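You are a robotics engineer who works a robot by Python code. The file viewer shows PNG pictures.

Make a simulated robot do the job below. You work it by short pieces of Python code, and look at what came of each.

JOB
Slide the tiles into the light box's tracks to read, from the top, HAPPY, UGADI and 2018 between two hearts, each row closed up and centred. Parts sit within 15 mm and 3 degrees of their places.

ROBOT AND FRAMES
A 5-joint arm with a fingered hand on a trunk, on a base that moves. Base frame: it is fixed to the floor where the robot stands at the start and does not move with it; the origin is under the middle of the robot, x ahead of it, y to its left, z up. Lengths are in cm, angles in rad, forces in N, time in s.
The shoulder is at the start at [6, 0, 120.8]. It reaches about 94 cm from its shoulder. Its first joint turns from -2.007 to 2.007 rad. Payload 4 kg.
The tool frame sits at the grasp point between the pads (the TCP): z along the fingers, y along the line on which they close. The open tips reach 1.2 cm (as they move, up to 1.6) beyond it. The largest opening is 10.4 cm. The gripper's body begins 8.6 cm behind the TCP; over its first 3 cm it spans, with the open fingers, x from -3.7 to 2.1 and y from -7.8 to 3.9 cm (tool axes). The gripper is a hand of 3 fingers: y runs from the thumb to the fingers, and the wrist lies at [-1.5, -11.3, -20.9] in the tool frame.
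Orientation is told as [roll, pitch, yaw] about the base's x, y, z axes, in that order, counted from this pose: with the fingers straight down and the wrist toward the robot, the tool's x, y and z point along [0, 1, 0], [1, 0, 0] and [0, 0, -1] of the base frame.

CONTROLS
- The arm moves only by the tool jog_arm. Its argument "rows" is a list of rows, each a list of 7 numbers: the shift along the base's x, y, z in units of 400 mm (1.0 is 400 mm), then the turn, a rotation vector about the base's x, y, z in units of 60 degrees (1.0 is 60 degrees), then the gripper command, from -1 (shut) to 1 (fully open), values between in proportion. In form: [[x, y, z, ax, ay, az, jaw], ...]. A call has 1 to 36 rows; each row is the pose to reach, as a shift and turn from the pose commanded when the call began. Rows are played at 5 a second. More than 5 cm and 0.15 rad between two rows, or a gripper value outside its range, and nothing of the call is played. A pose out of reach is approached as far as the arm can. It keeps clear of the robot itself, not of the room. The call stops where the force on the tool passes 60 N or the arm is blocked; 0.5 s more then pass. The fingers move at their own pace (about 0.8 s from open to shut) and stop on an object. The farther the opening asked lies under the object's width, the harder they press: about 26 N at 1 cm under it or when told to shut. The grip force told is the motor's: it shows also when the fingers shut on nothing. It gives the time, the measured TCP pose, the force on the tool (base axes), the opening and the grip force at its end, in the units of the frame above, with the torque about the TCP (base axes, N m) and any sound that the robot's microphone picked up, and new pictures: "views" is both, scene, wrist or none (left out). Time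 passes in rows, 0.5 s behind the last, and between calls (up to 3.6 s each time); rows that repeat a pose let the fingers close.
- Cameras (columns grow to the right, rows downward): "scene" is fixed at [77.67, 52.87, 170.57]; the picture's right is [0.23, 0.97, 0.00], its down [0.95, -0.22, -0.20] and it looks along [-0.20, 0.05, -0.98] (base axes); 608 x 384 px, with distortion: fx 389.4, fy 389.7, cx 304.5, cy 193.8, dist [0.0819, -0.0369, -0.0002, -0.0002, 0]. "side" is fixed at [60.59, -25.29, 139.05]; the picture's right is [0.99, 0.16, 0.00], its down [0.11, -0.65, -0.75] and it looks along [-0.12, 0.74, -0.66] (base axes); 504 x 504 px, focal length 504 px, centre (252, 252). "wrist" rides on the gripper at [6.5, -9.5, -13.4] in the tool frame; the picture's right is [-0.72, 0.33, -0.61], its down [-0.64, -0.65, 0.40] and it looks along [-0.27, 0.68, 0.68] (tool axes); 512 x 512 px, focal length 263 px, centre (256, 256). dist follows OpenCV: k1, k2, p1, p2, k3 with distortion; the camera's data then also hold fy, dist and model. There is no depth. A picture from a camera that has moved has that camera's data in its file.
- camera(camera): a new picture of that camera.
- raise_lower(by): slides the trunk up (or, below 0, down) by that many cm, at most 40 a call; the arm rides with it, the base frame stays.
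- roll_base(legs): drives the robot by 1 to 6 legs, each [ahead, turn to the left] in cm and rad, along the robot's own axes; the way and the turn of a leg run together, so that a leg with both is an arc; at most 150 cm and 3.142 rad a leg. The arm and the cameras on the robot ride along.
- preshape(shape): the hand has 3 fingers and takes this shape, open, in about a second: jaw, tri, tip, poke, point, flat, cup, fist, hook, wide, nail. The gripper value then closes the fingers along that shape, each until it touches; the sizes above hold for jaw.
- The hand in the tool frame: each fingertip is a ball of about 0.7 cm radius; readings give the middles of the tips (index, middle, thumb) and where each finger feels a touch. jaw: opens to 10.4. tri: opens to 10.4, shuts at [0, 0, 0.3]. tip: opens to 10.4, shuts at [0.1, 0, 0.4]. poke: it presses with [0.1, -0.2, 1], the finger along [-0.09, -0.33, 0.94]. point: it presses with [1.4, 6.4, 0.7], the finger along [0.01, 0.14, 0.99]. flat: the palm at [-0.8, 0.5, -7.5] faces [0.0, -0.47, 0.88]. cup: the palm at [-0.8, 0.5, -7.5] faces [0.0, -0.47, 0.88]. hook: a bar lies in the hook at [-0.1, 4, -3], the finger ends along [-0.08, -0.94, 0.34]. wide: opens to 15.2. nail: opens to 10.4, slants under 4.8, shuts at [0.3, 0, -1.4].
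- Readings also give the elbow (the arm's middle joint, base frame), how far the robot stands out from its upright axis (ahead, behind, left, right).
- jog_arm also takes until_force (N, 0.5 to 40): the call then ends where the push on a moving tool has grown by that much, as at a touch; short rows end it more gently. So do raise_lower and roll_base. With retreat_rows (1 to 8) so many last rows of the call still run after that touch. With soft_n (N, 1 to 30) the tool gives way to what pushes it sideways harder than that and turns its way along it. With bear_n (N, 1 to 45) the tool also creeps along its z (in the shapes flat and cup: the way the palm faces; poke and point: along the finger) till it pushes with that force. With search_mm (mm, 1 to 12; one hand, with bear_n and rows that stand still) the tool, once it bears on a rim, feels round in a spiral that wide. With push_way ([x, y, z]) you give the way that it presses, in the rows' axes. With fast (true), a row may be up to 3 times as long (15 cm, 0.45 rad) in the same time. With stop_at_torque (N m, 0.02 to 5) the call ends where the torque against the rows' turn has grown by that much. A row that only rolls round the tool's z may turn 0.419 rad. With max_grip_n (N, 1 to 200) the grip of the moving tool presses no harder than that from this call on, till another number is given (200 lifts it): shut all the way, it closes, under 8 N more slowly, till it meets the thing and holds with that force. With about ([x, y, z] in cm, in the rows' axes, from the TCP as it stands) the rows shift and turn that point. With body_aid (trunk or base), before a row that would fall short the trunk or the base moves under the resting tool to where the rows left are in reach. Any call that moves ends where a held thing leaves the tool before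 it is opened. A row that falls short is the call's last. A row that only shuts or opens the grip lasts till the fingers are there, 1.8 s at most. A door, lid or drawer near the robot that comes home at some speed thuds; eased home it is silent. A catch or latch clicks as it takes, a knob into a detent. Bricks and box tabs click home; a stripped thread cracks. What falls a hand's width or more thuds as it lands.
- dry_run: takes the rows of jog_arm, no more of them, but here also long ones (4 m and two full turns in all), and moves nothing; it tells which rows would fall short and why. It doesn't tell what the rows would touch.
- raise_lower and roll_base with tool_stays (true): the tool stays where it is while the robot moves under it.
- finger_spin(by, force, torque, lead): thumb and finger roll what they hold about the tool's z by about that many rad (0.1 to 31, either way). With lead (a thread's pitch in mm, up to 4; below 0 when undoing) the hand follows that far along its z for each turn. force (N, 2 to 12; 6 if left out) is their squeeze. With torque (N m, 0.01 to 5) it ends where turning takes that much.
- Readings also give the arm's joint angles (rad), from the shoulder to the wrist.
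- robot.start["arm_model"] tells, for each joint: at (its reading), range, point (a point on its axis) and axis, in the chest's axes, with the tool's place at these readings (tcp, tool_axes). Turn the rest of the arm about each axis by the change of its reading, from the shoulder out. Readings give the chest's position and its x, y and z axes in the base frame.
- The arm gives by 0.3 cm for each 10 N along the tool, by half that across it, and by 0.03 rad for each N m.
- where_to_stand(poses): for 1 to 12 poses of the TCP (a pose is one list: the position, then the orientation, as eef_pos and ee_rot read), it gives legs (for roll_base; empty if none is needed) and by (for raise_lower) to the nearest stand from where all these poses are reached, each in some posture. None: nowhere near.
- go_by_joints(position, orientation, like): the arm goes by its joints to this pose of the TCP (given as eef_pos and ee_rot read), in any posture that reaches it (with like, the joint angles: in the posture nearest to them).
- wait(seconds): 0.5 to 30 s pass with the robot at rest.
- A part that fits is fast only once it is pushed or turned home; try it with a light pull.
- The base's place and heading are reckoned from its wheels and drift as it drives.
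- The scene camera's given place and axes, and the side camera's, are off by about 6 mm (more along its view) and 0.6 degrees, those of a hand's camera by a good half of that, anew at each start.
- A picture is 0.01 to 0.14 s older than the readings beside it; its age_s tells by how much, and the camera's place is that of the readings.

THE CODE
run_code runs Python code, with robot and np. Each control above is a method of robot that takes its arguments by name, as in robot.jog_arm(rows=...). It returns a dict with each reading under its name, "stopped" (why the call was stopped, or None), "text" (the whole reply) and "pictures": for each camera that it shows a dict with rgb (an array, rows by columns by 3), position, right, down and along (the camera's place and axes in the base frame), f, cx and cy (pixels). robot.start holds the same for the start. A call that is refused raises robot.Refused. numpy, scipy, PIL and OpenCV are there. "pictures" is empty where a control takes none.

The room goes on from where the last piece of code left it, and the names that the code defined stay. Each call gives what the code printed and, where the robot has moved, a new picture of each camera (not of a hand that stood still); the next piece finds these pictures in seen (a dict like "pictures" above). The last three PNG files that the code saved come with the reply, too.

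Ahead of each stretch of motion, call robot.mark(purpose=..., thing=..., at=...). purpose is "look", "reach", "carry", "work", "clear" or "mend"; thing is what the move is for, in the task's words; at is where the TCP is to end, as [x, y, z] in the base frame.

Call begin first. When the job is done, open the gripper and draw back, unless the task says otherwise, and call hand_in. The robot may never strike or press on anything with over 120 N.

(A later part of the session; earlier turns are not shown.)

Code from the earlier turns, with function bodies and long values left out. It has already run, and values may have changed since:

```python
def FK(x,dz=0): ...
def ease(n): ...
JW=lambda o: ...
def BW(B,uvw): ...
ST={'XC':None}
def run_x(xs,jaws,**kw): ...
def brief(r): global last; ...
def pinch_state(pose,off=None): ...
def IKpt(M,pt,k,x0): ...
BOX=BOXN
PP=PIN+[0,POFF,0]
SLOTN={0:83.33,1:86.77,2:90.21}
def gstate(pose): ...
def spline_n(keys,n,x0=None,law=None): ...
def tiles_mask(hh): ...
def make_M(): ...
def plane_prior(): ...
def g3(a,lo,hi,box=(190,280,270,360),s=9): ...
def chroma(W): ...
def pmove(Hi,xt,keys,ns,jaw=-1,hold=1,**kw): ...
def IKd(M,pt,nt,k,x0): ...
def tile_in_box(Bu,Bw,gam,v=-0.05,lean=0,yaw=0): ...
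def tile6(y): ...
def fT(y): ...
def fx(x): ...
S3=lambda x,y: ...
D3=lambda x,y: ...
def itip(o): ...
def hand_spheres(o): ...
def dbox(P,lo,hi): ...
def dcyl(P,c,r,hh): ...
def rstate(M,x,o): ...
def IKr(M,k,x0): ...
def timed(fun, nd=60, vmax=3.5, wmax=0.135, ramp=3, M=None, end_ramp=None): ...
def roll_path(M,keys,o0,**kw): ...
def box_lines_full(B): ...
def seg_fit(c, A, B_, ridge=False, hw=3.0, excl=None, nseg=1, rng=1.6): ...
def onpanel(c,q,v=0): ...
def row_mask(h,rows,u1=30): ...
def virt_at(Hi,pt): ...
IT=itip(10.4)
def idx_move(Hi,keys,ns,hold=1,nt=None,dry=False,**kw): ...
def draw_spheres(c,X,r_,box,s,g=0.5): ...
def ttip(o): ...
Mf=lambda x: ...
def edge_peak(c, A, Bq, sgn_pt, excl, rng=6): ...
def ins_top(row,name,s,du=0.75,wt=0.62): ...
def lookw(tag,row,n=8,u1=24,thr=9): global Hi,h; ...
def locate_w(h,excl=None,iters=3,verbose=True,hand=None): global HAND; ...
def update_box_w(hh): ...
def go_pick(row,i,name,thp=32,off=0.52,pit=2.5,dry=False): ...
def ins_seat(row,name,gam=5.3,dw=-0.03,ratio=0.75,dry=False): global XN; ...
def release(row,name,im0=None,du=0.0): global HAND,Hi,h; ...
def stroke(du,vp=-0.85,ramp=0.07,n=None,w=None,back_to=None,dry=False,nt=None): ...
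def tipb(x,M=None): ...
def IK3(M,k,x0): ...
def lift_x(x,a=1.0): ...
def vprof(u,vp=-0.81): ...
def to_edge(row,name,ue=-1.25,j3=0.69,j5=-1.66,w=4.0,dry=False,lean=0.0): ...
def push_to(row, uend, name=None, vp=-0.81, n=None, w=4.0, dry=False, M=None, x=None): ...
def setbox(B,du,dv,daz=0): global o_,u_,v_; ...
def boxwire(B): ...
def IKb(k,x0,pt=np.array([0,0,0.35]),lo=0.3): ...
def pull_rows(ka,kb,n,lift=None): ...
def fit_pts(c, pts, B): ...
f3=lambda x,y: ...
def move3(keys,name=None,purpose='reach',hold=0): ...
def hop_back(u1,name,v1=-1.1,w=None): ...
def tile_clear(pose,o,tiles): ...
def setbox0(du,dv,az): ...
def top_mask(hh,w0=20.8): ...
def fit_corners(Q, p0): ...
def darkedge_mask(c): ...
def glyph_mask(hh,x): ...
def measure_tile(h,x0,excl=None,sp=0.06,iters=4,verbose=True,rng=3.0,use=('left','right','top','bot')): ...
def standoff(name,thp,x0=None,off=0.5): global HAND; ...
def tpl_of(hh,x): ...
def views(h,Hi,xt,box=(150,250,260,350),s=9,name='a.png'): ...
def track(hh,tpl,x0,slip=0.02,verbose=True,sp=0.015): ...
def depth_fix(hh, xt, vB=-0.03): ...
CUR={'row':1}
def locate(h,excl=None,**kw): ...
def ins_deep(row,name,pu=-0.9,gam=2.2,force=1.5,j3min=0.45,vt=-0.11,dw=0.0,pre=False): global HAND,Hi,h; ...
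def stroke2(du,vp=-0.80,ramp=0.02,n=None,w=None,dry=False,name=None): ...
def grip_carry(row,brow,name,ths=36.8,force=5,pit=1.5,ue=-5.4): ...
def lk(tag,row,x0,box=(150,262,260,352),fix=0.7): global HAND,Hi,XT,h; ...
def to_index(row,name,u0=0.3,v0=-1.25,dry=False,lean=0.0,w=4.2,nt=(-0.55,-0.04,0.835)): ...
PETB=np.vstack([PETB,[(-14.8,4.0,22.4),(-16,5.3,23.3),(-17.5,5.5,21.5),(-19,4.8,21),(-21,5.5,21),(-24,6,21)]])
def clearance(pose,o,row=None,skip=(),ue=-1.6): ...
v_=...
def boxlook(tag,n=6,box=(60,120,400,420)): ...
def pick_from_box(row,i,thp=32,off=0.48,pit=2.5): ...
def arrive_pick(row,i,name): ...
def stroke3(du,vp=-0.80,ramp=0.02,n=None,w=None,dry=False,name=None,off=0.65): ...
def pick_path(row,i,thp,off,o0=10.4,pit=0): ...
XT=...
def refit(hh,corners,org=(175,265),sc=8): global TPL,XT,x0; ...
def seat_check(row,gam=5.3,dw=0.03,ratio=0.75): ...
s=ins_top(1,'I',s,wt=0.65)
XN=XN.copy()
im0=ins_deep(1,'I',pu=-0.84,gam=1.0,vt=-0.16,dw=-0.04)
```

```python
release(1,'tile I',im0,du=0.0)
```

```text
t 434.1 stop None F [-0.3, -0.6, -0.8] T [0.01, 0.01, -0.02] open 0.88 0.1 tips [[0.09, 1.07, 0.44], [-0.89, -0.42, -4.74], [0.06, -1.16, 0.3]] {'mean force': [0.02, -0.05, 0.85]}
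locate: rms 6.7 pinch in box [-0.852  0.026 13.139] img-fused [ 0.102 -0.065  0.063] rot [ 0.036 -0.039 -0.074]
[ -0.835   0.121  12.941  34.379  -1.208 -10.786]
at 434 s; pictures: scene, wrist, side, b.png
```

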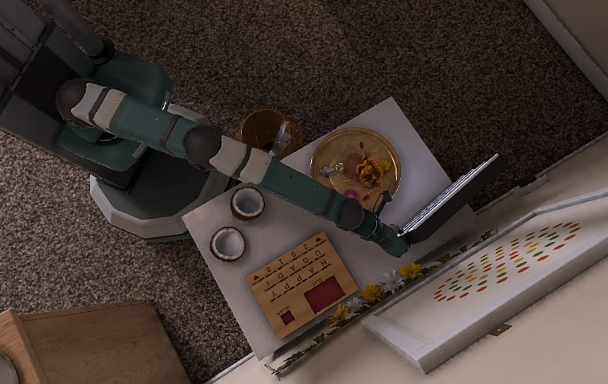

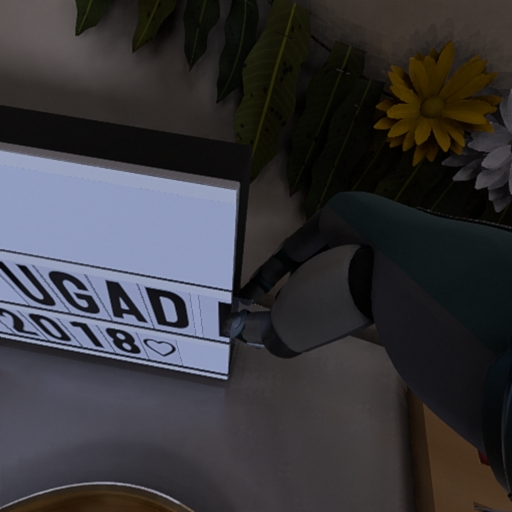

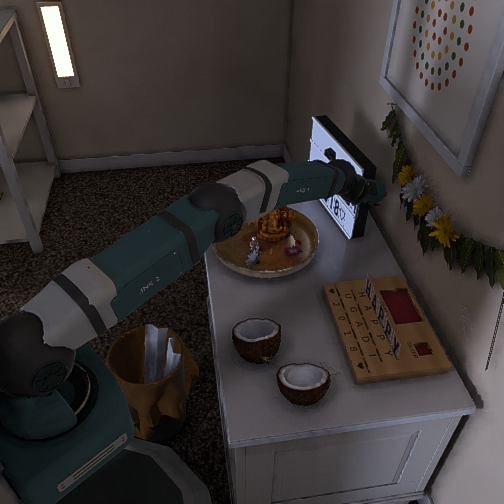

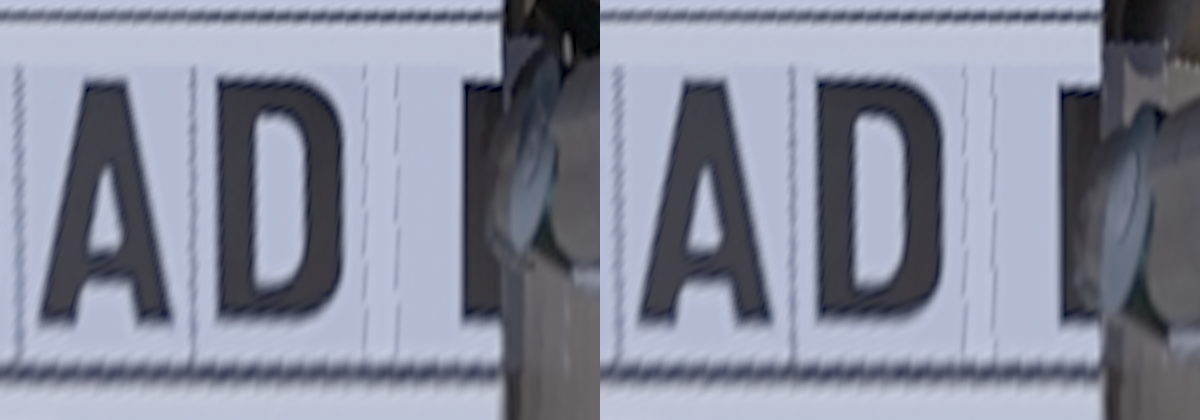

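```python
to_index(1,'tile I',u0=0.15,v0=-1.25,lean=0); h,Hi=lookw('I index',1); Hi=update_box_w(h); print(tipb(ST['XC'],virt_at(Hi,IT)), last['fingertips'])
M=virt_at(Hi,IT); x=ST['XC']; k0=tipb(x,M)
for u in np.arange(0.5,9.1,1.0):
    x=IK3(M,np.array([u,-0.8,k0[2]]),x); p,R=M(x); print(u,x,clearance(M(x),10.4,skip=[('panel','itip')])[:3],'normal in tool',R.T@v_)
```

```text
21 rows [0.55, 0.87, 0.94, 0.96, 0.93, 0.94, 1.05, 1.21, 1.33, 1.34, 1.26, 1.17, 1.1, 1.09, 1.1, 1.07, 0.88, 0.63, 0.42, 0.3, 0.26] other (1.84, 'flower', 'body') end [-0.054  1.108  0.945  0.252 -1.636]
t 438.8 stop None F [-0.4, 0.5, 0.2] T [-0.01, 0.01, 0.01] open 9.59 0.0 tips [[0.02, 5.67, 0.33], [-0.89, -0.42, -4.74], [0.05, -5.84, 0.21]] {}
locate_w: tip [ 0.303 -1.36  11.414] (edges only -1.45 ) img-fused [ 0.087  0.072 -0.146] dz -0.23 rot [ 0.183 -0.259 -0.337] rms 4.9 n 15
edges [(2.07, 26.3), (2.67, 22.6), (6.09, 30.2), (9.55, 21.5), (13.03, 17.5), (16.53, 11.5)] F [ 0.628 -0.126  0.2  ] touch None
box now: shift [-0.028  0.978] az 27.09
[ 0.303 -1.36  11.414] [[0.02, 5.67, 0.33], [-0.89, -0.42, -4.74], [0.05, -5.84, 0.21]]
0.5 [-0.052  1.118  0.945  0.211 -1.636] [(0.81, 'lips', 'mPIP'), (1.03, 'panel', 'mPIP'), (5.19, 'leaves', 'ttip')] normal in tool [-0.523 -0.02   0.852]
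1.5 [-0.063  1.127  0.945  0.173 -1.636] [(0.8, 'lips', 'mPIP'), (1.03, 'panel', 'mPIP'), (5.35, 'leaves', 'ttip')] normal in tool [-0.5   -0.019  0.866]
2.5 [-0.073  1.136  0.945  0.133 -1.636] [(0.89, 'lips', 'mPIP'), (1.12, 'panel', 'mPIP'), (5.52, 'leaves', 'ttip')] normal in tool [-0.475 -0.017  0.88 ]
3.5 [-0.082  1.147  0.945  0.089 -1.636] [(0.98, 'lips', 'mPIP'), (1.21, 'panel', 'mPIP'), (5.43, 'ganesha', 'body')] normal in tool [-0.449 -0.015  0.894]
4.5 [-0.092  1.159  0.945  0.042 -1.636] [(1.07, 'lips', 'mPIP'), (1.3, 'panel', 'mPIP'), (4.83, 'ganesha', 'body')] normal in tool [-0.42  -0.013  0.908]
5.5 [-0.102  1.172  0.945 -0.011 -1.636] [(1.17, 'lips', 'mPIP'), (1.4, 'panel', 'mPIP'), (4.22, 'ganesha', 'body')] normal in tool [-0.388 -0.01   0.921]
6.5 [-0.111  1.188  0.945 -0.071 -1.636] [(1.28, 'lips', 'mPIP'), (1.51, 'panel', 'mPIP'), (3.6, 'ganesha', 'body')] normal in tool [-0.353 -0.006  0.936]
7.5 [-0.121  1.207  0.945 -0.14  -1.636] [(1.41, 'lips', 'mPIP'), (1.64, 'panel', 'mPIP'), (2.93, 'ganesha', 'body')] normal in tool [-0.312 -0.002  0.95 ]
8.5 [-0.13   1.23   0.945 -0.227 -1.636] [(1.56, 'lips', 'mPIP'), (1.73, 'panel', 'iDIP'), (2.18, 'ganesha', 'body')] normal in tool [-0.261  0.004  0.965]
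at 439 s; pictures: scene, wrist, side, b.png
```

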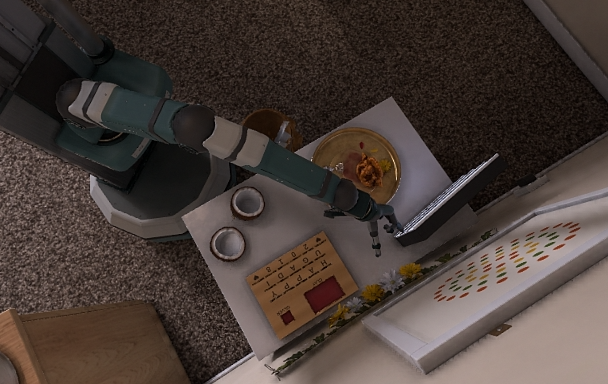

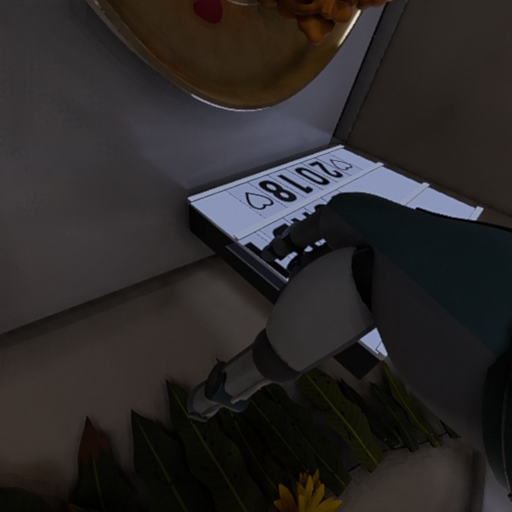

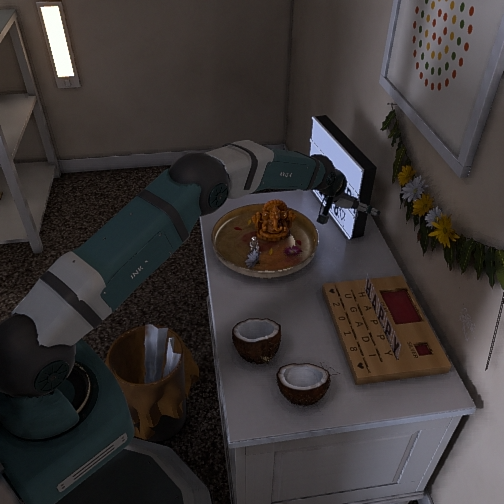

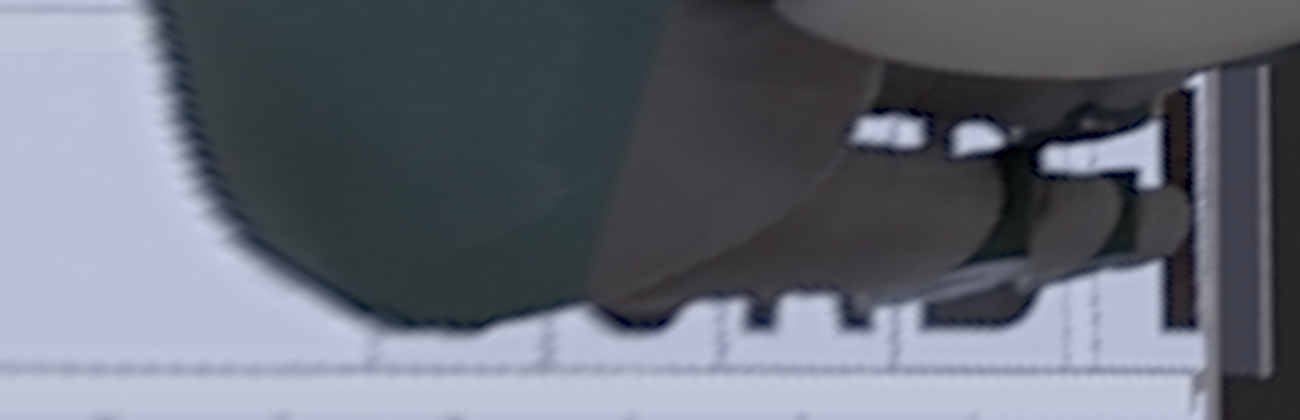

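```python
stroke3(8.0,vp=-0.87,ramp=0.15,n=12,name='row UGADI'); h,Hi=lookw('I pushed',1,u1=28); Hi=update_box_w(h)
```

```text
15 rows, end [-0.128  1.229  0.945 -0.223 -1.636] [(1.47, 'lips', 'mPIP'), (1.64, 'panel', 'iDIP'), (2.26, 'ganesha', 'body')]
t 443.4 stop None F [-0.2, -0.2, -0.1] T [0.01, -0.03, -0.02] open 9.11 0.1 tips [[0.0, 5.79, 0.22], [-0.89, -0.42, -4.74], [0.05, -5.84, 0.21]] {}
locate_w: tip [ 8.374 -1.577 11.247] (edges only -1.63 ) img-fused [ 0.04  -0.181 -0.133] dz -0.22 rot [ 0.156 -0.307 -1.084] rms 6.2 n 15
edges [(0.53, 23.9), (1.81, 10.3), (2.67, 9.1), (3.93, 18.3), (6.35, 18.7), (9.81, 28.4), (13.27, 27.0), (16.73, 20.8), (20.21, 12.7)] F [-0.087 -0.269 -0.1  ] touch None
box now: shift [0.034 1.269] az 27.62
at 444 s; pictures: scene, wrist, side, b.png
```

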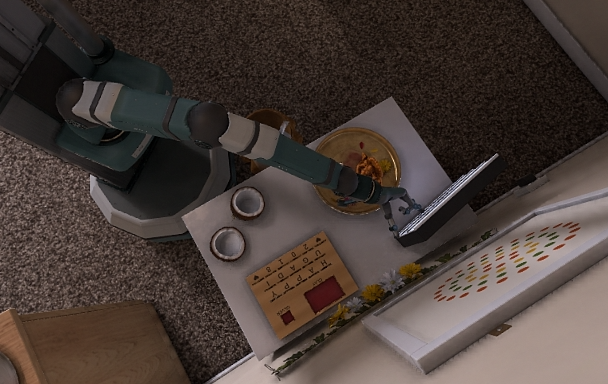

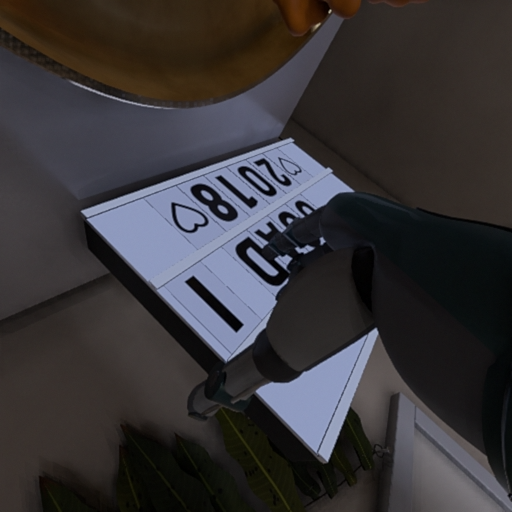

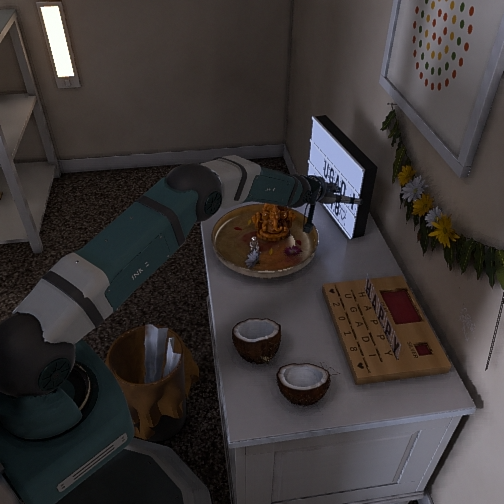

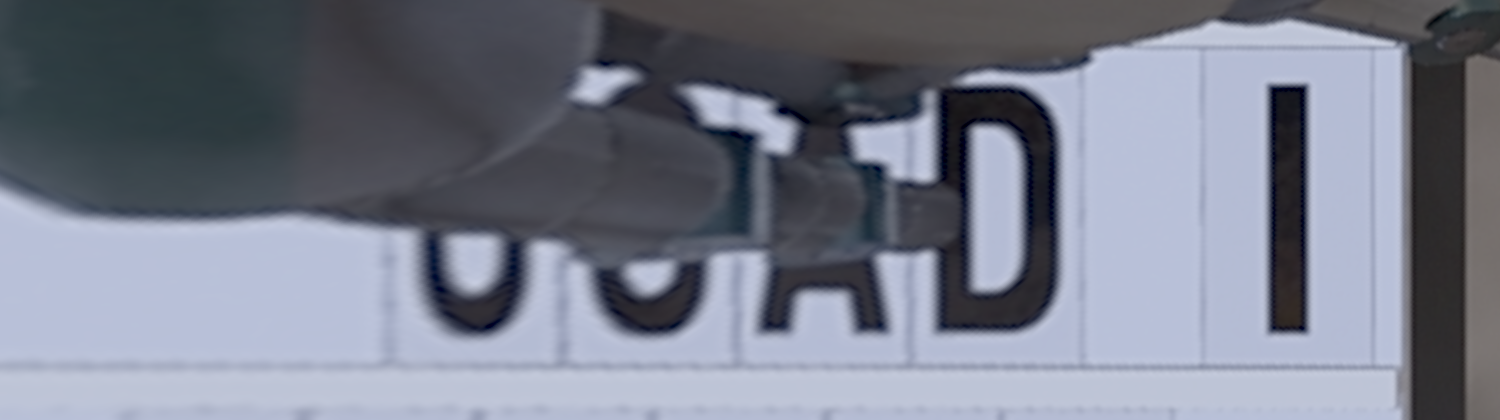

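```python
def hop2(u1,name,v1=-1.2,w=None,purpose='reach'):
    k0=tipb(ST['XC'],virt_at(Hi,IT)); w=k0[2] if w is None else w; m=max(3,int(np.ceil(1.5+abs(k0[0]-u1)*0.6))); f=(1-np.cos(np.arange(1,m+1)/m*np.pi))/2
    keys=[(k0[0]+(u1-k0[0])*a,-1.65 if j<m-1 else -1.4,k0[2]+(w-k0[2])*a) for j,a in enumerate(f)]+[(u1+0.02,v1,w)]
    move3(keys,name,purpose=purpose)
hop2(0.2,'tile I',w=11.25,purpose='mend'); h,Hi=lookw('I again',1,u1=28); Hi=update_box_w(h)
```

```text
t 446.1 stop None F [0.7, -0.5, 0.0] T [0.02, -0.01, 0.01] open 9.11 0.0 tips [[0.0, 5.79, 0.22], [-0.89, -0.42, -4.74], [0.05, -5.84, 0.21]] {}
locate_w: tip [ 0.243 -1.115 11.321] (edges only -1.18 ) img-fused [ 0.22   0.121 -0.095] dz -0.22 rot [ 0.282 -0.316 -0.463] rms 4.6 n 16
edges [(0.53, 20.8), (3.91, 21.6), (6.33, 16.8), (13.25, 16.6), (16.75, 13.3)] F [-0.768  0.388  0.   ] touch None
box now: shift [-0.103  1.189] az 27.53
at 447 s; pictures: scene, wrist, side, b.png
```

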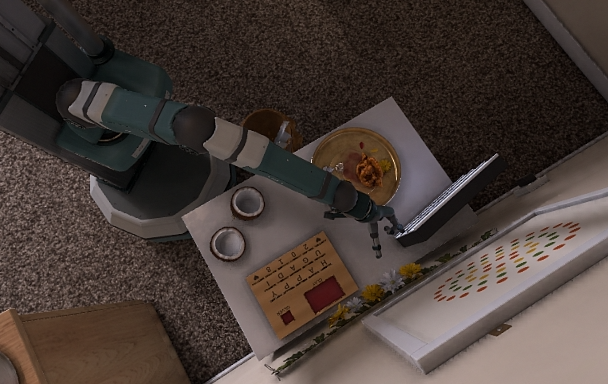

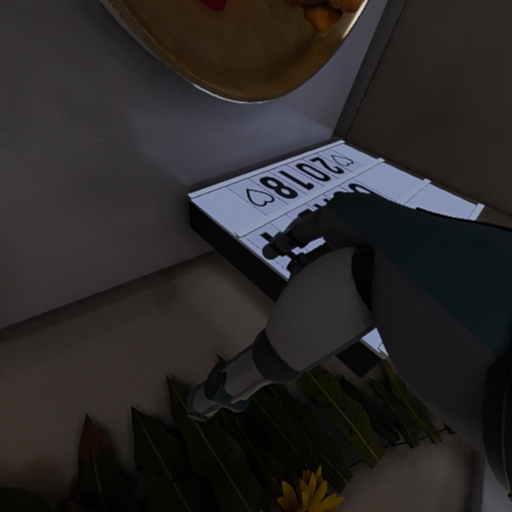

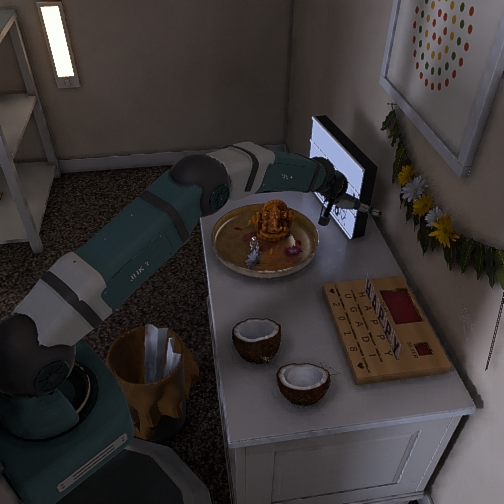

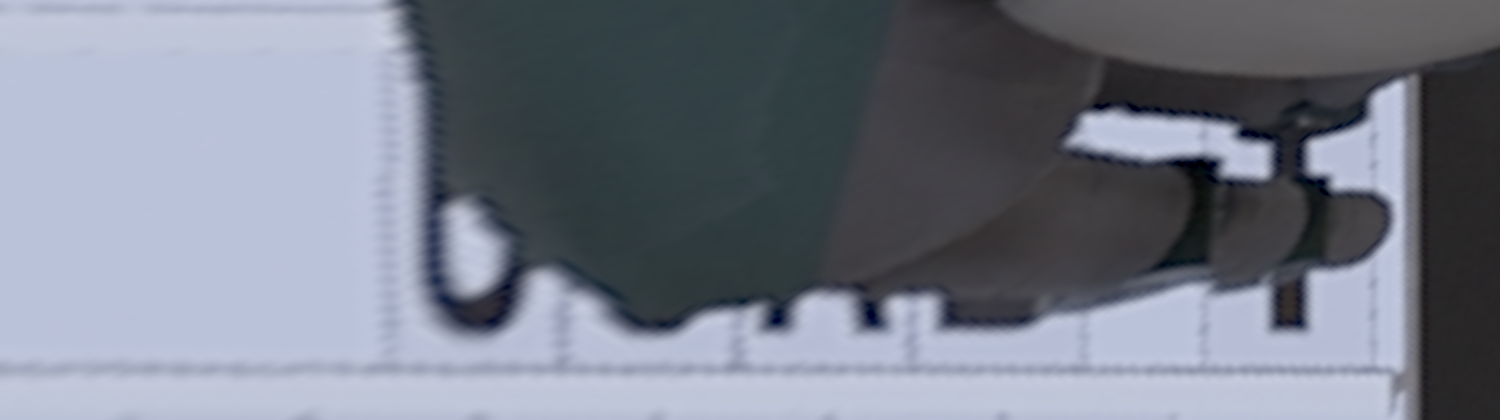

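```python
def stroke3(du,vp=-0.80,ramp=0.02,n=None,w=None,dry=False,name=None,off=0.65,lin=0.7):
    M=virt_at(Hi,IT); x=ST['XC']; k0=tipb(x,M); w=k0[2] if w is None else w
    cosf=lambda n:(1-np.cos(np.arange(1,n+1)/n*np.pi))/2
    K=[]; u0=k0[0]
    if vp-k0[1]>0.03:
        m=1 if vp-k0[1]<0.12 else 2 if vp-k0[1]<0.4 else 3; f=np.sin(np.arange(1,m+1)/m*np.pi/2)
        K+=[(k0[0]+0.05*a,k0[1]+(vp-k0[1])*a,k0[2]+(w-k0[2])*a) for a in f]; u0+=0.05
    n=n or max(3,int(round(2.5+abs(du)*1.0)))
    K+=[(u0+du*a,vp+ramp*(lin*a+(1-lin)*a**3),w) for a in cosf(n)]; k=np.array(K[-1])
    K+=[k+[0.0,-off*f,-0.2*off*f] for f in (0.4,1.0)]; xs=[]
    for k in K: x=IK3(M,np.array(k),x); xs.append(x)
    cl=sorted([clearance(M(x_),10.4,skip=[('panel','itip'),('lips','itip')])[0] for x_ in xs]); print(len(xs),'rows, end',x,cl[0]); assert cl[0][0]>0.4
    if dry: return xs
    if name: robot.mark(purpose='work',thing=name,at=[float(v) for v in FK(xs[-3])[0]])
    return run_x(xs,1.0)
stroke3(5.95,vp=-0.85,ramp=0.13,n=9,name='row UGADI'); h,Hi=lookw('I pushed',1,u1=28); Hi=update_box_w(h)
```

```text
13 rows, end [-0.111  1.178  0.945 -0.022 -1.636] (0.84, 'lips', 'mPIP')
t 450.2 stop None F [-0.5, 0.1, 0.2] T [0.0, -0.02, 0.02] open 9.28 0.1 tips [[-0.01, 6.01, 0.13], [-0.89, -0.42, -4.74], [0.05, -5.84, 0.21]] {}
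locate_w: tip [ 6.165 -1.516 11.158] (edges only -1.57 ) img-fused [ 0.035 -0.182 -0.142] dz -0.26 rot [ 0.248 -0.29  -0.877] rms 4.7 n 15
edges [(5.35, 16.7), (8.79, 31.4), (15.77, 20.6), (19.23, 16.7), (22.65, 10.1)] F [ 0.32  -0.397  0.2  ] touch None
box now: shift [-0.04  1.44] az 27.86
at 451 s; pictures: scene, wrist, side, b.png
```

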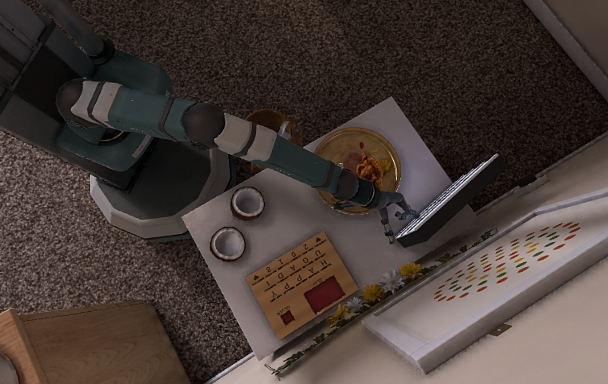

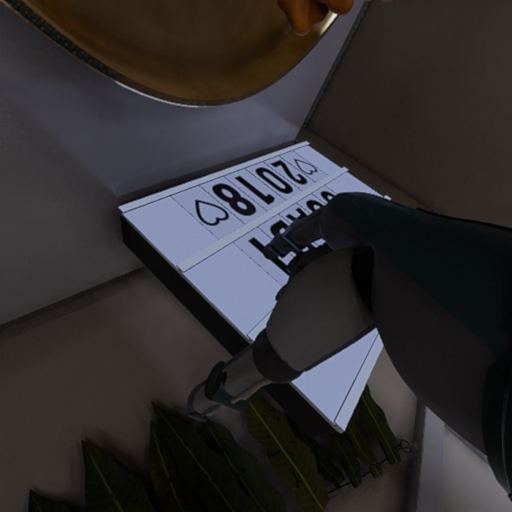

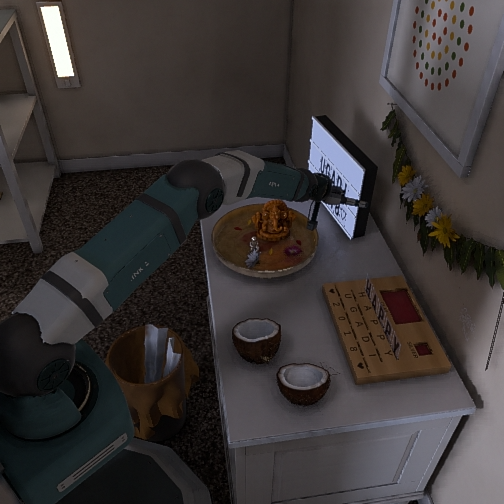

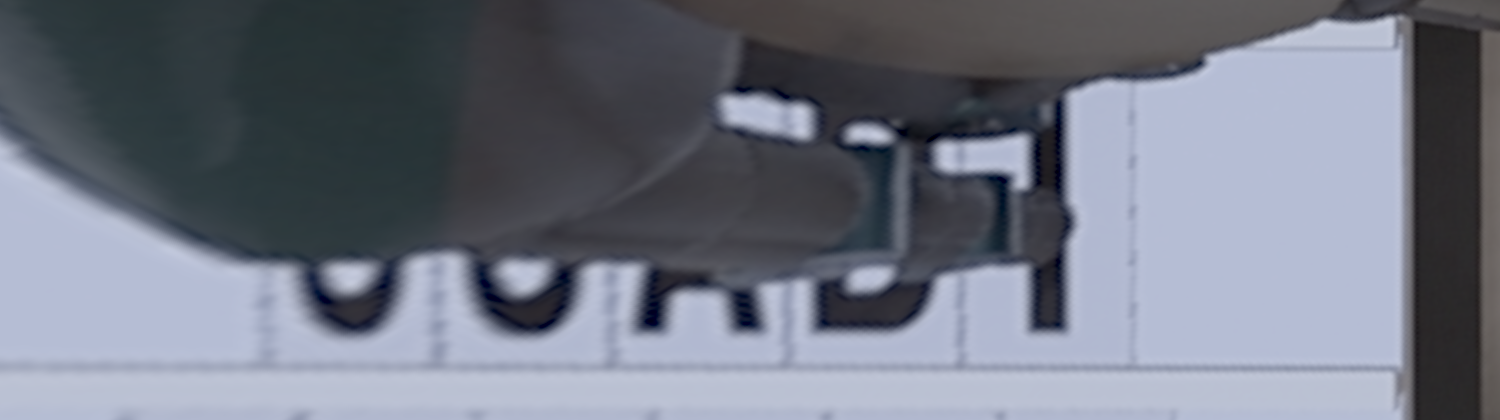

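```python
stroke3(1.15,vp=-0.84,ramp=0.04,n=4,name='row UGADI'); h,Hi=lookw('I centred',1,u1=28); Hi=update_box_w(h)
```

```text
9 rows, end [-0.122  1.202  0.945 -0.106 -1.636] (1.4, 'lips', 'mPIP')
t 453.2 stop None F [0.4, 0.3, 0.0] T [0.02, -0.03, 0.03] open 9.29 0.1 tips [[-0.01, 6.01, 0.13], [-0.89, -0.42, -4.74], [0.05, -5.84, 0.21]] {}
locate_w: tip [ 7.4   -1.572 10.958] (edges only -1.61 ) img-fused [ 0.073 -0.023 -0.061] dz -0.18 rot [ 0.238 -0.342 -0.889] rms 6.0 n 15
edges [(6.21, 16.7), (9.63, 29.1), (13.11, 26.5), (16.63, 22.4), (20.11, 16.7), (23.51, 10.7)] F [0.078 0.494 0.   ] touch None
box now: shift [-0.017  1.541] az 28.2
at 454 s; pictures: scene, wrist, side, b.png
```

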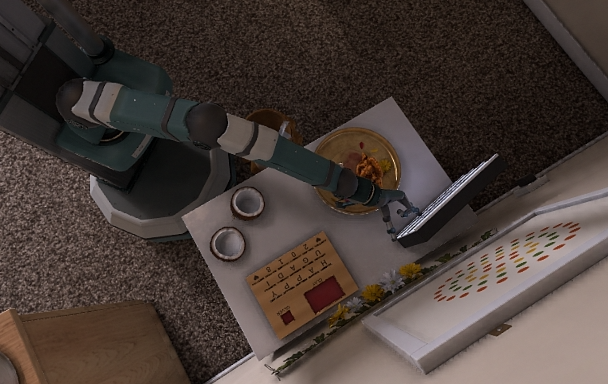

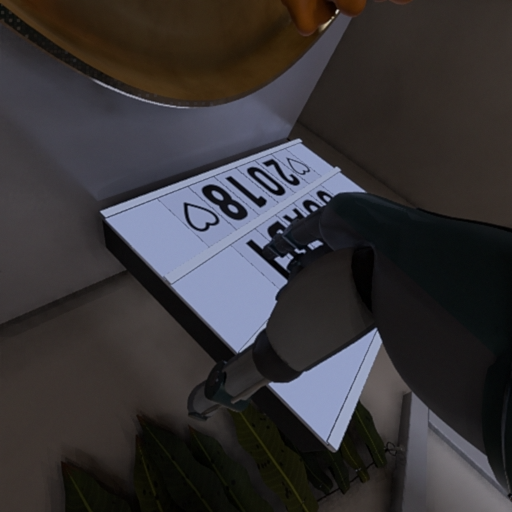

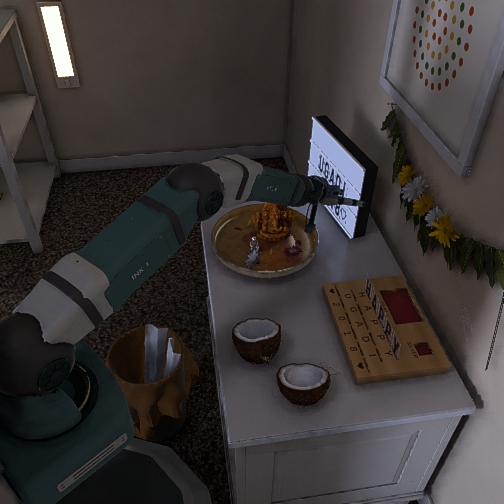

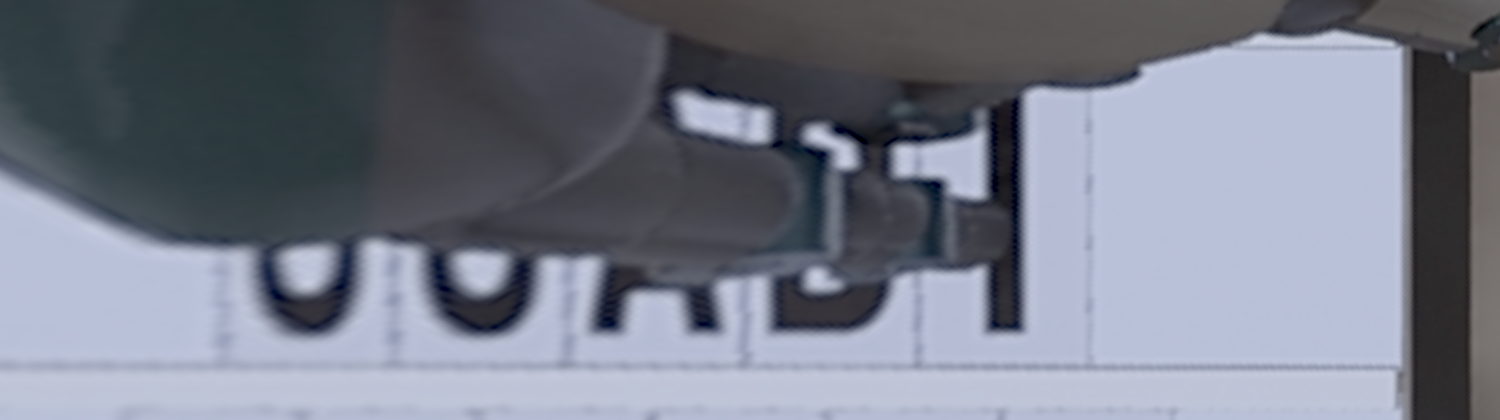

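```python
print(PETB.shape, PETB.min(0),PETB.max(0), SLOTN)
M=FK
for row in (1,2):
  z0=7.16*row
  for nm,k in (('pre',(-7.9,-1.9,7.7+z0,36.8,1.3)),('stand',(-5.4,-0.7,6.75+z0,36.8,1.5)),('stand2',(-4.6,-0.9,6.75+z0,36.8,1.5)),('seat',(-3.1,0.0,5.8+z0,37.5,1)),('seat-1',(-3.1,0.0,5.8+z0,37.5,-1)),('seat4',(-3.1,0.0,5.8+z0,37.5,4)),('deep',(-0.84,-0.1,6.0+z0,33.5,1))):
    try:
        x=IKpt(FK,PP,np.array(k),np.array([0,1.2,0.9,0.2,0.9])); print(row,nm,x,'yaw %.1f'%pinch_state(FK(x))[5],clearance(FK(x),0)[:3])
    except AssertionError as e: print(row,nm,'no IK',e)
```

```text
(24, 3) [-24.      4.     20.899] [-6.025  8.387 24.358] {0: 83.33, 1: 86.77, 2: 90.21}
1 pre [0.071 1.017 1.136 0.094 0.875] yaw -15.9 [(1.64, 'flower', 'iMCP'), (3.37, 'leaves', 'mPIP'), (7.3, 'lips', 'itip')]
1 stand [0.048 1.108 0.986 0.15  0.872] yaw -14.5 [(1.01, 'flower', 'body'), (2.55, 'leaves', 'mPIP'), (4.61, 'lips', 'ttip')]
1 stand2 [0.039 1.115 0.972 0.157 0.872] yaw -13.9 [(1.34, 'flower', 'body'), (2.86, 'leaves', 'mPIP'), (3.91, 'lips', 'ttip')]
1 seat [0.027 1.193 0.849 0.202 0.892] yaw -14.0 [(1.19, 'flower', 'body'), (2.23, 'leaves', 'mPIP'), (2.26, 'panel', 'ttip')]
1 seat-1 [0.027 1.203 0.817 0.251 0.92 ] yaw -15.0 [(1.06, 'flower', 'body'), (2.24, 'panel', 'ttip'), (2.25, 'leaves', 'mPIP')]
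1 seat4 [0.026 1.18  0.894 0.128 0.851] yaw -12.5 [(1.41, 'flower', 'body'), (2.21, 'leaves', 'mPIP'), (2.28, 'panel', 'ttip')]
1 deep [0.001 1.272 0.658 0.355 0.819] yaw -9.8 [(0.1, 'panel', 'itip'), (0.73, 'lips', 'itip'), (1.98, 'flower', 'body')]
2 pre [0.071 0.91  1.122 0.215 0.875] yaw -15.9 [(1.57, 'flower', 'mPIP'), (3.37, 'leaves', 'mPIP'), (7.3, 'lips', 'itip')]
2 stand [0.048 1.001 0.978 0.264 0.872] yaw -14.5 [(1.35, 'flower', 'mPIP'), (2.55, 'leaves', 'mPIP'), (4.61, 'lips', 'ttip')]
2 stand2 [0.039 1.008 0.965 0.271 0.872] yaw -13.9 [(1.69, 'flower', 'mPIP'), (2.86, 'leaves', 'mPIP'), (3.91, 'lips', 'ttip')]
2 seat [0.027 1.084 0.85  0.309 0.892] yaw -14.0 [(2.0, 'flower', 'mPIP'), (2.23, 'leaves', 'mPIP'), (2.26, 'panel', 'ttip')]
2 seat-1 [0.027 1.097 0.814 0.36  0.92 ] yaw -15.0 [(2.02, 'flower', 'iPIP'), (2.24, 'panel', 'ttip'), (2.25, 'leaves', 'mPIP')]
2 seat4 [0.026 1.067 0.901 0.234 0.851] yaw -12.5 [(1.95, 'flower', 'mPIP'), (2.21, 'leaves', 'mPIP'), (2.28, 'panel', 'ttip')]
2 deep [0.001 1.174 0.644 0.468 0.819] yaw -9.8 [(0.1, 'panel', 'itip'), (0.73, 'lips', 'itip'), (2.49, 'leaves', 'mPIP')]
at 454 s; pictures: none, as the robot has not moved
```

```python
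def carry_path(x,row,ths=36.8,pit=1.5,ue=-4.7,ve=-0.9,M=None):
    M=M or FK; g=gstate(FK(x))[:5]; z0=row*BOX['pitch']
    def key(k): return gstate(FK(IKpt(M,PP,np.array(k),x)))[:5]
    end=key((ue,ve,6.75+z0,ths,pit)); pre=key((ue-2.3,ve-1.7,7.0+z0,ths,pit-0.2))
    keys=[g+[0,0,1.9,0,0],g+[0,0.4,3.3,0,0]]
    Lm=max(g[1]+3.5,39.5); keys+=[np.array([min(g[0]-0.2,88.6),Lm,g[2]+3.8+(0.3 if Lm-g[1]<6 else 0.45 if Lm-g[1]<11 else 0.55)*z0+0.6,g[3]*.6+ths*.4,0.5*(g[4]+pit)])]
    keys+=[pre,end]
    dist=sum(np.linalg.norm((np.array(b)-np.array(a))[:3]) for a,b in zip([g]+keys[:-1],keys)); n=int(np.clip(9+dist/3.2,16,30))
    u=np.arange(1,n+1)/n; law=u**3*(10-15*u+6*u*u)*0.6+0.4*ease(n)
    xc=ST['XC']
    try: ST['XC']=x; xs=spline_n(keys,n,law=law)
    finally: ST['XC']=xc
    return xs
xs,os_=go_pick(2,0,'tile H',thp=32,off=0.45,pit=2.5,dry=True)
for x,o in zip(xs,os_): print(x,round(o,1),rstate(FK,x,o)[:3],clearance(FK(x),o)[:2])
xc=carry_path(xs[-1],2)
for x in xc: print(x,gstate(FK(x))[:5],[c for c in clearance(FK(x),0) if c[1] not in('btiles','board')][:2])
```

```text
25 rows; least clearance [(1.92, 'panel', 'itip'), (2.2, 'lips', 'mPIP'), (2.37, 'panel', 'itip')] first [-0.337 -0.535  0.075]
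[-0.122  1.177  0.99  -0.12  -1.602] 10.4 [ 7.029 -2.156 11.296] [(1.31, 'panel', 'itip'), (2.63, 'lips', 'mPIP')]
[-0.115  1.14   1.055 -0.133 -1.499] 10.1 [ 6.142 -2.768 11.385] [(1.92, 'panel', 'itip'), (3.07, 'lips', 'itip')]
[-0.11   1.117  1.093 -0.132 -1.36 ] 9.1 [ 5.038 -3.221 11.445] [(2.37, 'panel', 'itip'), (3.33, 'lips', 'itip')]
[-0.102  1.104  1.112 -0.123 -1.222] 8.0 [ 3.903 -3.4   11.518] [(2.55, 'panel', 'itip'), (3.41, 'lips', 'itip')]
[-0.092  1.092  1.124 -0.11  -1.086] 7.1 [ 2.727 -3.382 11.661] [(2.53, 'panel', 'itip'), (3.18, 'lips', 'mPIP')]
[-0.082  1.082  1.131 -0.096 -0.949] 6.2 [ 1.551 -3.334 11.872] [(2.48, 'panel', 'itip'), (2.84, 'lips', 'mPIP')]
[-0.07   1.071  1.135 -0.079 -0.814] 5.3 [ 0.363 -3.267 12.12 ] [(2.42, 'panel', 'itip'), (2.44, 'lips', 'mPIP')]
[-0.057  1.061  1.139 -0.063 -0.679] 4.4 [-0.853 -3.193 12.377] [(2.2, 'lips', 'mPIP'), (2.37, 'panel', 'mPIP')]
[-0.042  1.05   1.145 -0.047 -0.546] 3.6 [-2.118 -3.12  12.615] [(2.49, 'lips', 'mPIP'), (2.55, 'panel', 'mPIP')]
[-0.025  1.037  1.155 -0.035 -0.414] 2.9 [-3.456 -3.062 12.8  ] [(3.32, 'lips', 'iDIP'), (3.36, 'panel', 'mPIP')]
[-0.005  1.022  1.176 -0.028 -0.284] 2.5 [-4.906 -3.034 12.888] [(4.26, 'panel', 'iPIP'), (4.33, 'lips', 'iDIP')]
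[ 0.016  1.004  1.206 -0.025 -0.155] 2.3 [-6.443 -3.086 12.876] [(5.55, 'panel', 'iPIP'), (5.74, 'lips', 'iDIP')]
[ 0.036  0.985  1.24  -0.023 -0.026] 2.2 [-7.99  -3.253 12.83 ] [(5.75, 'leaves', 'mPIP'), (5.91, 'flower', 'body')]
[ 0.057  0.964  1.277 -0.022  0.101] 2.0 [-9.568 -3.512 12.751] [(5.31, 'flower', 'body'), (5.56, 'leaves', 'mPIP')]
[ 0.079  0.942  1.319 -0.023  0.228] 1.9 [-11.207  -3.85   12.638] [(5.1, 'flower', 'iMCP'), (5.51, 'leaves', 'mPIP')]
[ 0.102  0.92   1.364 -0.027  0.354] 1.8 [-12.945  -4.263  12.483] [(5.11, 'flower', 'iMCP'), (5.57, 'btiles', 'ttip')]
[ 0.126  0.896  1.415 -0.036  0.479] 1.7 [-14.846  -4.751  12.274] [(4.4, 'btiles', 'ttip'), (5.76, 'leaves', 'mPIP')]
[ 0.155  0.872  1.473 -0.053  0.6  ] 1.6 [-17.04   -5.326  11.977] [(3.31, 'btiles', 'ttip'), (6.07, 'leaves', 'mPIP')]
[ 0.188  0.847  1.54  -0.084  0.703] 1.6 [-19.622  -5.963  11.547] [(2.76, 'btiles', 'ttip'), (6.44, 'leaves', 'mPIP')]
[ 0.217  0.834  1.6   -0.141  0.753] 1.6 [-21.872  -6.469  10.936] [(2.18, 'btiles', 'ttip'), (6.72, 'leaves', 'mPIP')]
[ 0.238  0.839  1.643 -0.206  0.777] 1.6 [-23.459  -6.836   9.932] [(1.17, 'btiles', 'ttip'), (6.27, 'board', 'ttip')]
[ 0.242  0.867  1.642 -0.236  0.779] 1.6 [-23.753  -6.897   8.505] [(-0.26, 'btiles', 'ttip'), (4.84, 'board', 'ttip')]
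[ 0.242  0.89   1.636 -0.252  0.779] 1.6 [-23.796  -6.905   7.458] [(-0.78, 'btiles', 'ttip'), (3.79, 'board', 'ttip')]
[ 0.243  0.904  1.632 -0.262  0.779] 1.6 [-23.812  -6.908   6.827] [(-0.78, 'btiles', 'ttip'), (3.16, 'board', 'ttip')]
[ 0.243  0.909  1.63  -0.265  0.779] 1.6 [-23.815  -6.909   6.617] [(-0.78, 'btiles', 'ttip'), (2.95, 'board', 'ttip')]
[ 0.243  0.906  1.631 -0.263  0.779] [90.133 33.479 57.478 32.442  2.519] [(5.94, 'table', 'itip'), (6.97, 'leaves', 'mPIP')]
[ 0.243  0.895  1.635 -0.256  0.779] [90.133 33.479 57.964 32.442  2.519] [(6.42, 'table', 'itip'), (6.97, 'leaves', 'mPIP')]
[ 0.243  0.875  1.641 -0.242  0.779] [90.133 33.479 58.892 32.442  2.519] [(6.97, 'leaves', 'mPIP'), (7.35, 'table', 'itip')]
[ 0.239  0.846  1.645 -0.217  0.779] [90.133 33.732 60.28  32.442  2.519] [(6.95, 'leaves', 'mPIP'), (8.74, 'table', 'itip')]
[ 0.229  0.815  1.643 -0.184  0.781] [90.033 34.472 61.993 32.517  2.497] [(7.02, 'leaves', 'mPIP'), (10.24, 'flower', 'iprox')]
[ 0.211  0.776  1.644 -0.148  0.789] [89.601 35.667 64.076 32.87   2.392] [(7.41, 'leaves', 'mPIP'), (9.67, 'flower', 'iprox')]
[ 0.186  0.738  1.641 -0.11   0.802] [88.989 37.319 66.245 33.466  2.217] [(7.96, 'leaves', 'mPIP'), (8.99, 'flower', 'iPIP')]
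[ 0.159  0.719  1.617 -0.071  0.817] [88.605 39.273 68.039 34.12   2.028] [(8.28, 'leaves', 'mPIP'), (8.36, 'flower', 'iPIP')]
[ 0.134  0.728  1.558 -0.025  0.832] [88.875 41.486 69.372 34.794  1.841] [(7.42, 'flower', 'mPIP'), (7.95, 'leaves', 'mPIP')]
[0.11  0.758 1.466 0.031 0.849] [89.676 43.983 70.564 35.585  1.626] [(5.81, 'flower', 'mPIP'), (7.1, 'leaves', 'mPIP')]
[0.089 0.804 1.356 0.09  0.864] [90.699 46.456 71.446 36.26   1.444] [(3.95, 'flower', 'mPIP'), (6.03, 'leaves', 'mPIP')]
[0.071 0.857 1.245 0.146 0.872] [91.674 48.642 71.939 36.671  1.334] [(2.75, 'flower', 'mPIP'), (5.01, 'leaves', 'mPIP')]
[0.058 0.908 1.147 0.192 0.875] [92.439 50.378 72.086 36.8    1.3  ] [(2.34, 'flower', 'mPIP'), (4.21, 'leaves', 'mPIP')]
[0.049 0.951 1.067 0.228 0.874] [93.028 51.643 72.029 36.8    1.358] [(1.89, 'flower', 'mPIP'), (3.58, 'leaves', 'mPIP')]
[0.043 0.984 1.009 0.252 0.873] [93.455 52.474 71.926 36.8    1.442] [(1.88, 'flower', 'mPIP'), (3.14, 'leaves', 'mPIP')]
[0.041 1.002 0.977 0.265 0.873] [93.679 52.903 71.856 36.8    1.488] [(1.69, 'flower', 'mPIP'), (2.9, 'leaves', 'mPIP')]
[0.04  1.007 0.968 0.269 0.872] [93.738 53.016 71.836 36.8    1.5  ] [(1.66, 'flower', 'mPIP'), (2.84, 'leaves', 'mPIP')]
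at 454 s; pictures: none, as the robot has not moved
```

```python
def grip_carry2(row,name,ths=36.8,force=5,pit=1.5,ue=-4.7,ve=-0.9,minc=1.0):
    x=ST['XC']; ST['M']=make_M(); M=ST['M']; z0=row*BOX['pitch']; CUR['row']=row
    xs=carry_path(x,row,ths,pit,ue,ve,M)
    cl=sorted([[c_ for c_ in clearance(M(x_),0.0) if c_[1] not in('btiles','board')][0] for x_ in xs]); print(len(xs),'rows; clearance',cl[:2]); assert cl[0][0]>minc
    run_x([x]*4,[JW(1.0),-1,-1,-1],max_grip_n=force)
    if last.get('touch') is None or last['touch'][0] is None or last['touch'][2] is None: print('NO TOUCH'); return None
    robot.mark(purpose='carry',thing=name,at=[float(v) for v in BW(BOX,(-1.1,-0.3,6.5+z0))])
    run_x(xs+xs[-1:],-1); return True
hp=go_pick(2,0,'tile H',thp=32,off=0.45,pit=2.5)
```

```text
25 rows; least clearance [(1.92, 'panel', 'itip'), (2.2, 'lips', 'mPIP'), (2.37, 'panel', 'itip')] first [-0.337 -0.535  0.075]
t 459.4 stop None F [-0.5, 0.4, -0.5] T [-0.01, 0.02, 0.0] open 1.85 0.0 tips [[0.06, 1.54, 0.35], [-0.89, -0.34, -4.7], [0.07, -1.7, 0.37]] {}
  measured-planned [ 0.09  -0.099 -0.062 -0.362 -0.112  0.16 ]
  pinch [ 90.223  33.38   57.287  32.08    2.407 -11.709]
at 459 s; pictures: scene, wrist, side, a.png
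```

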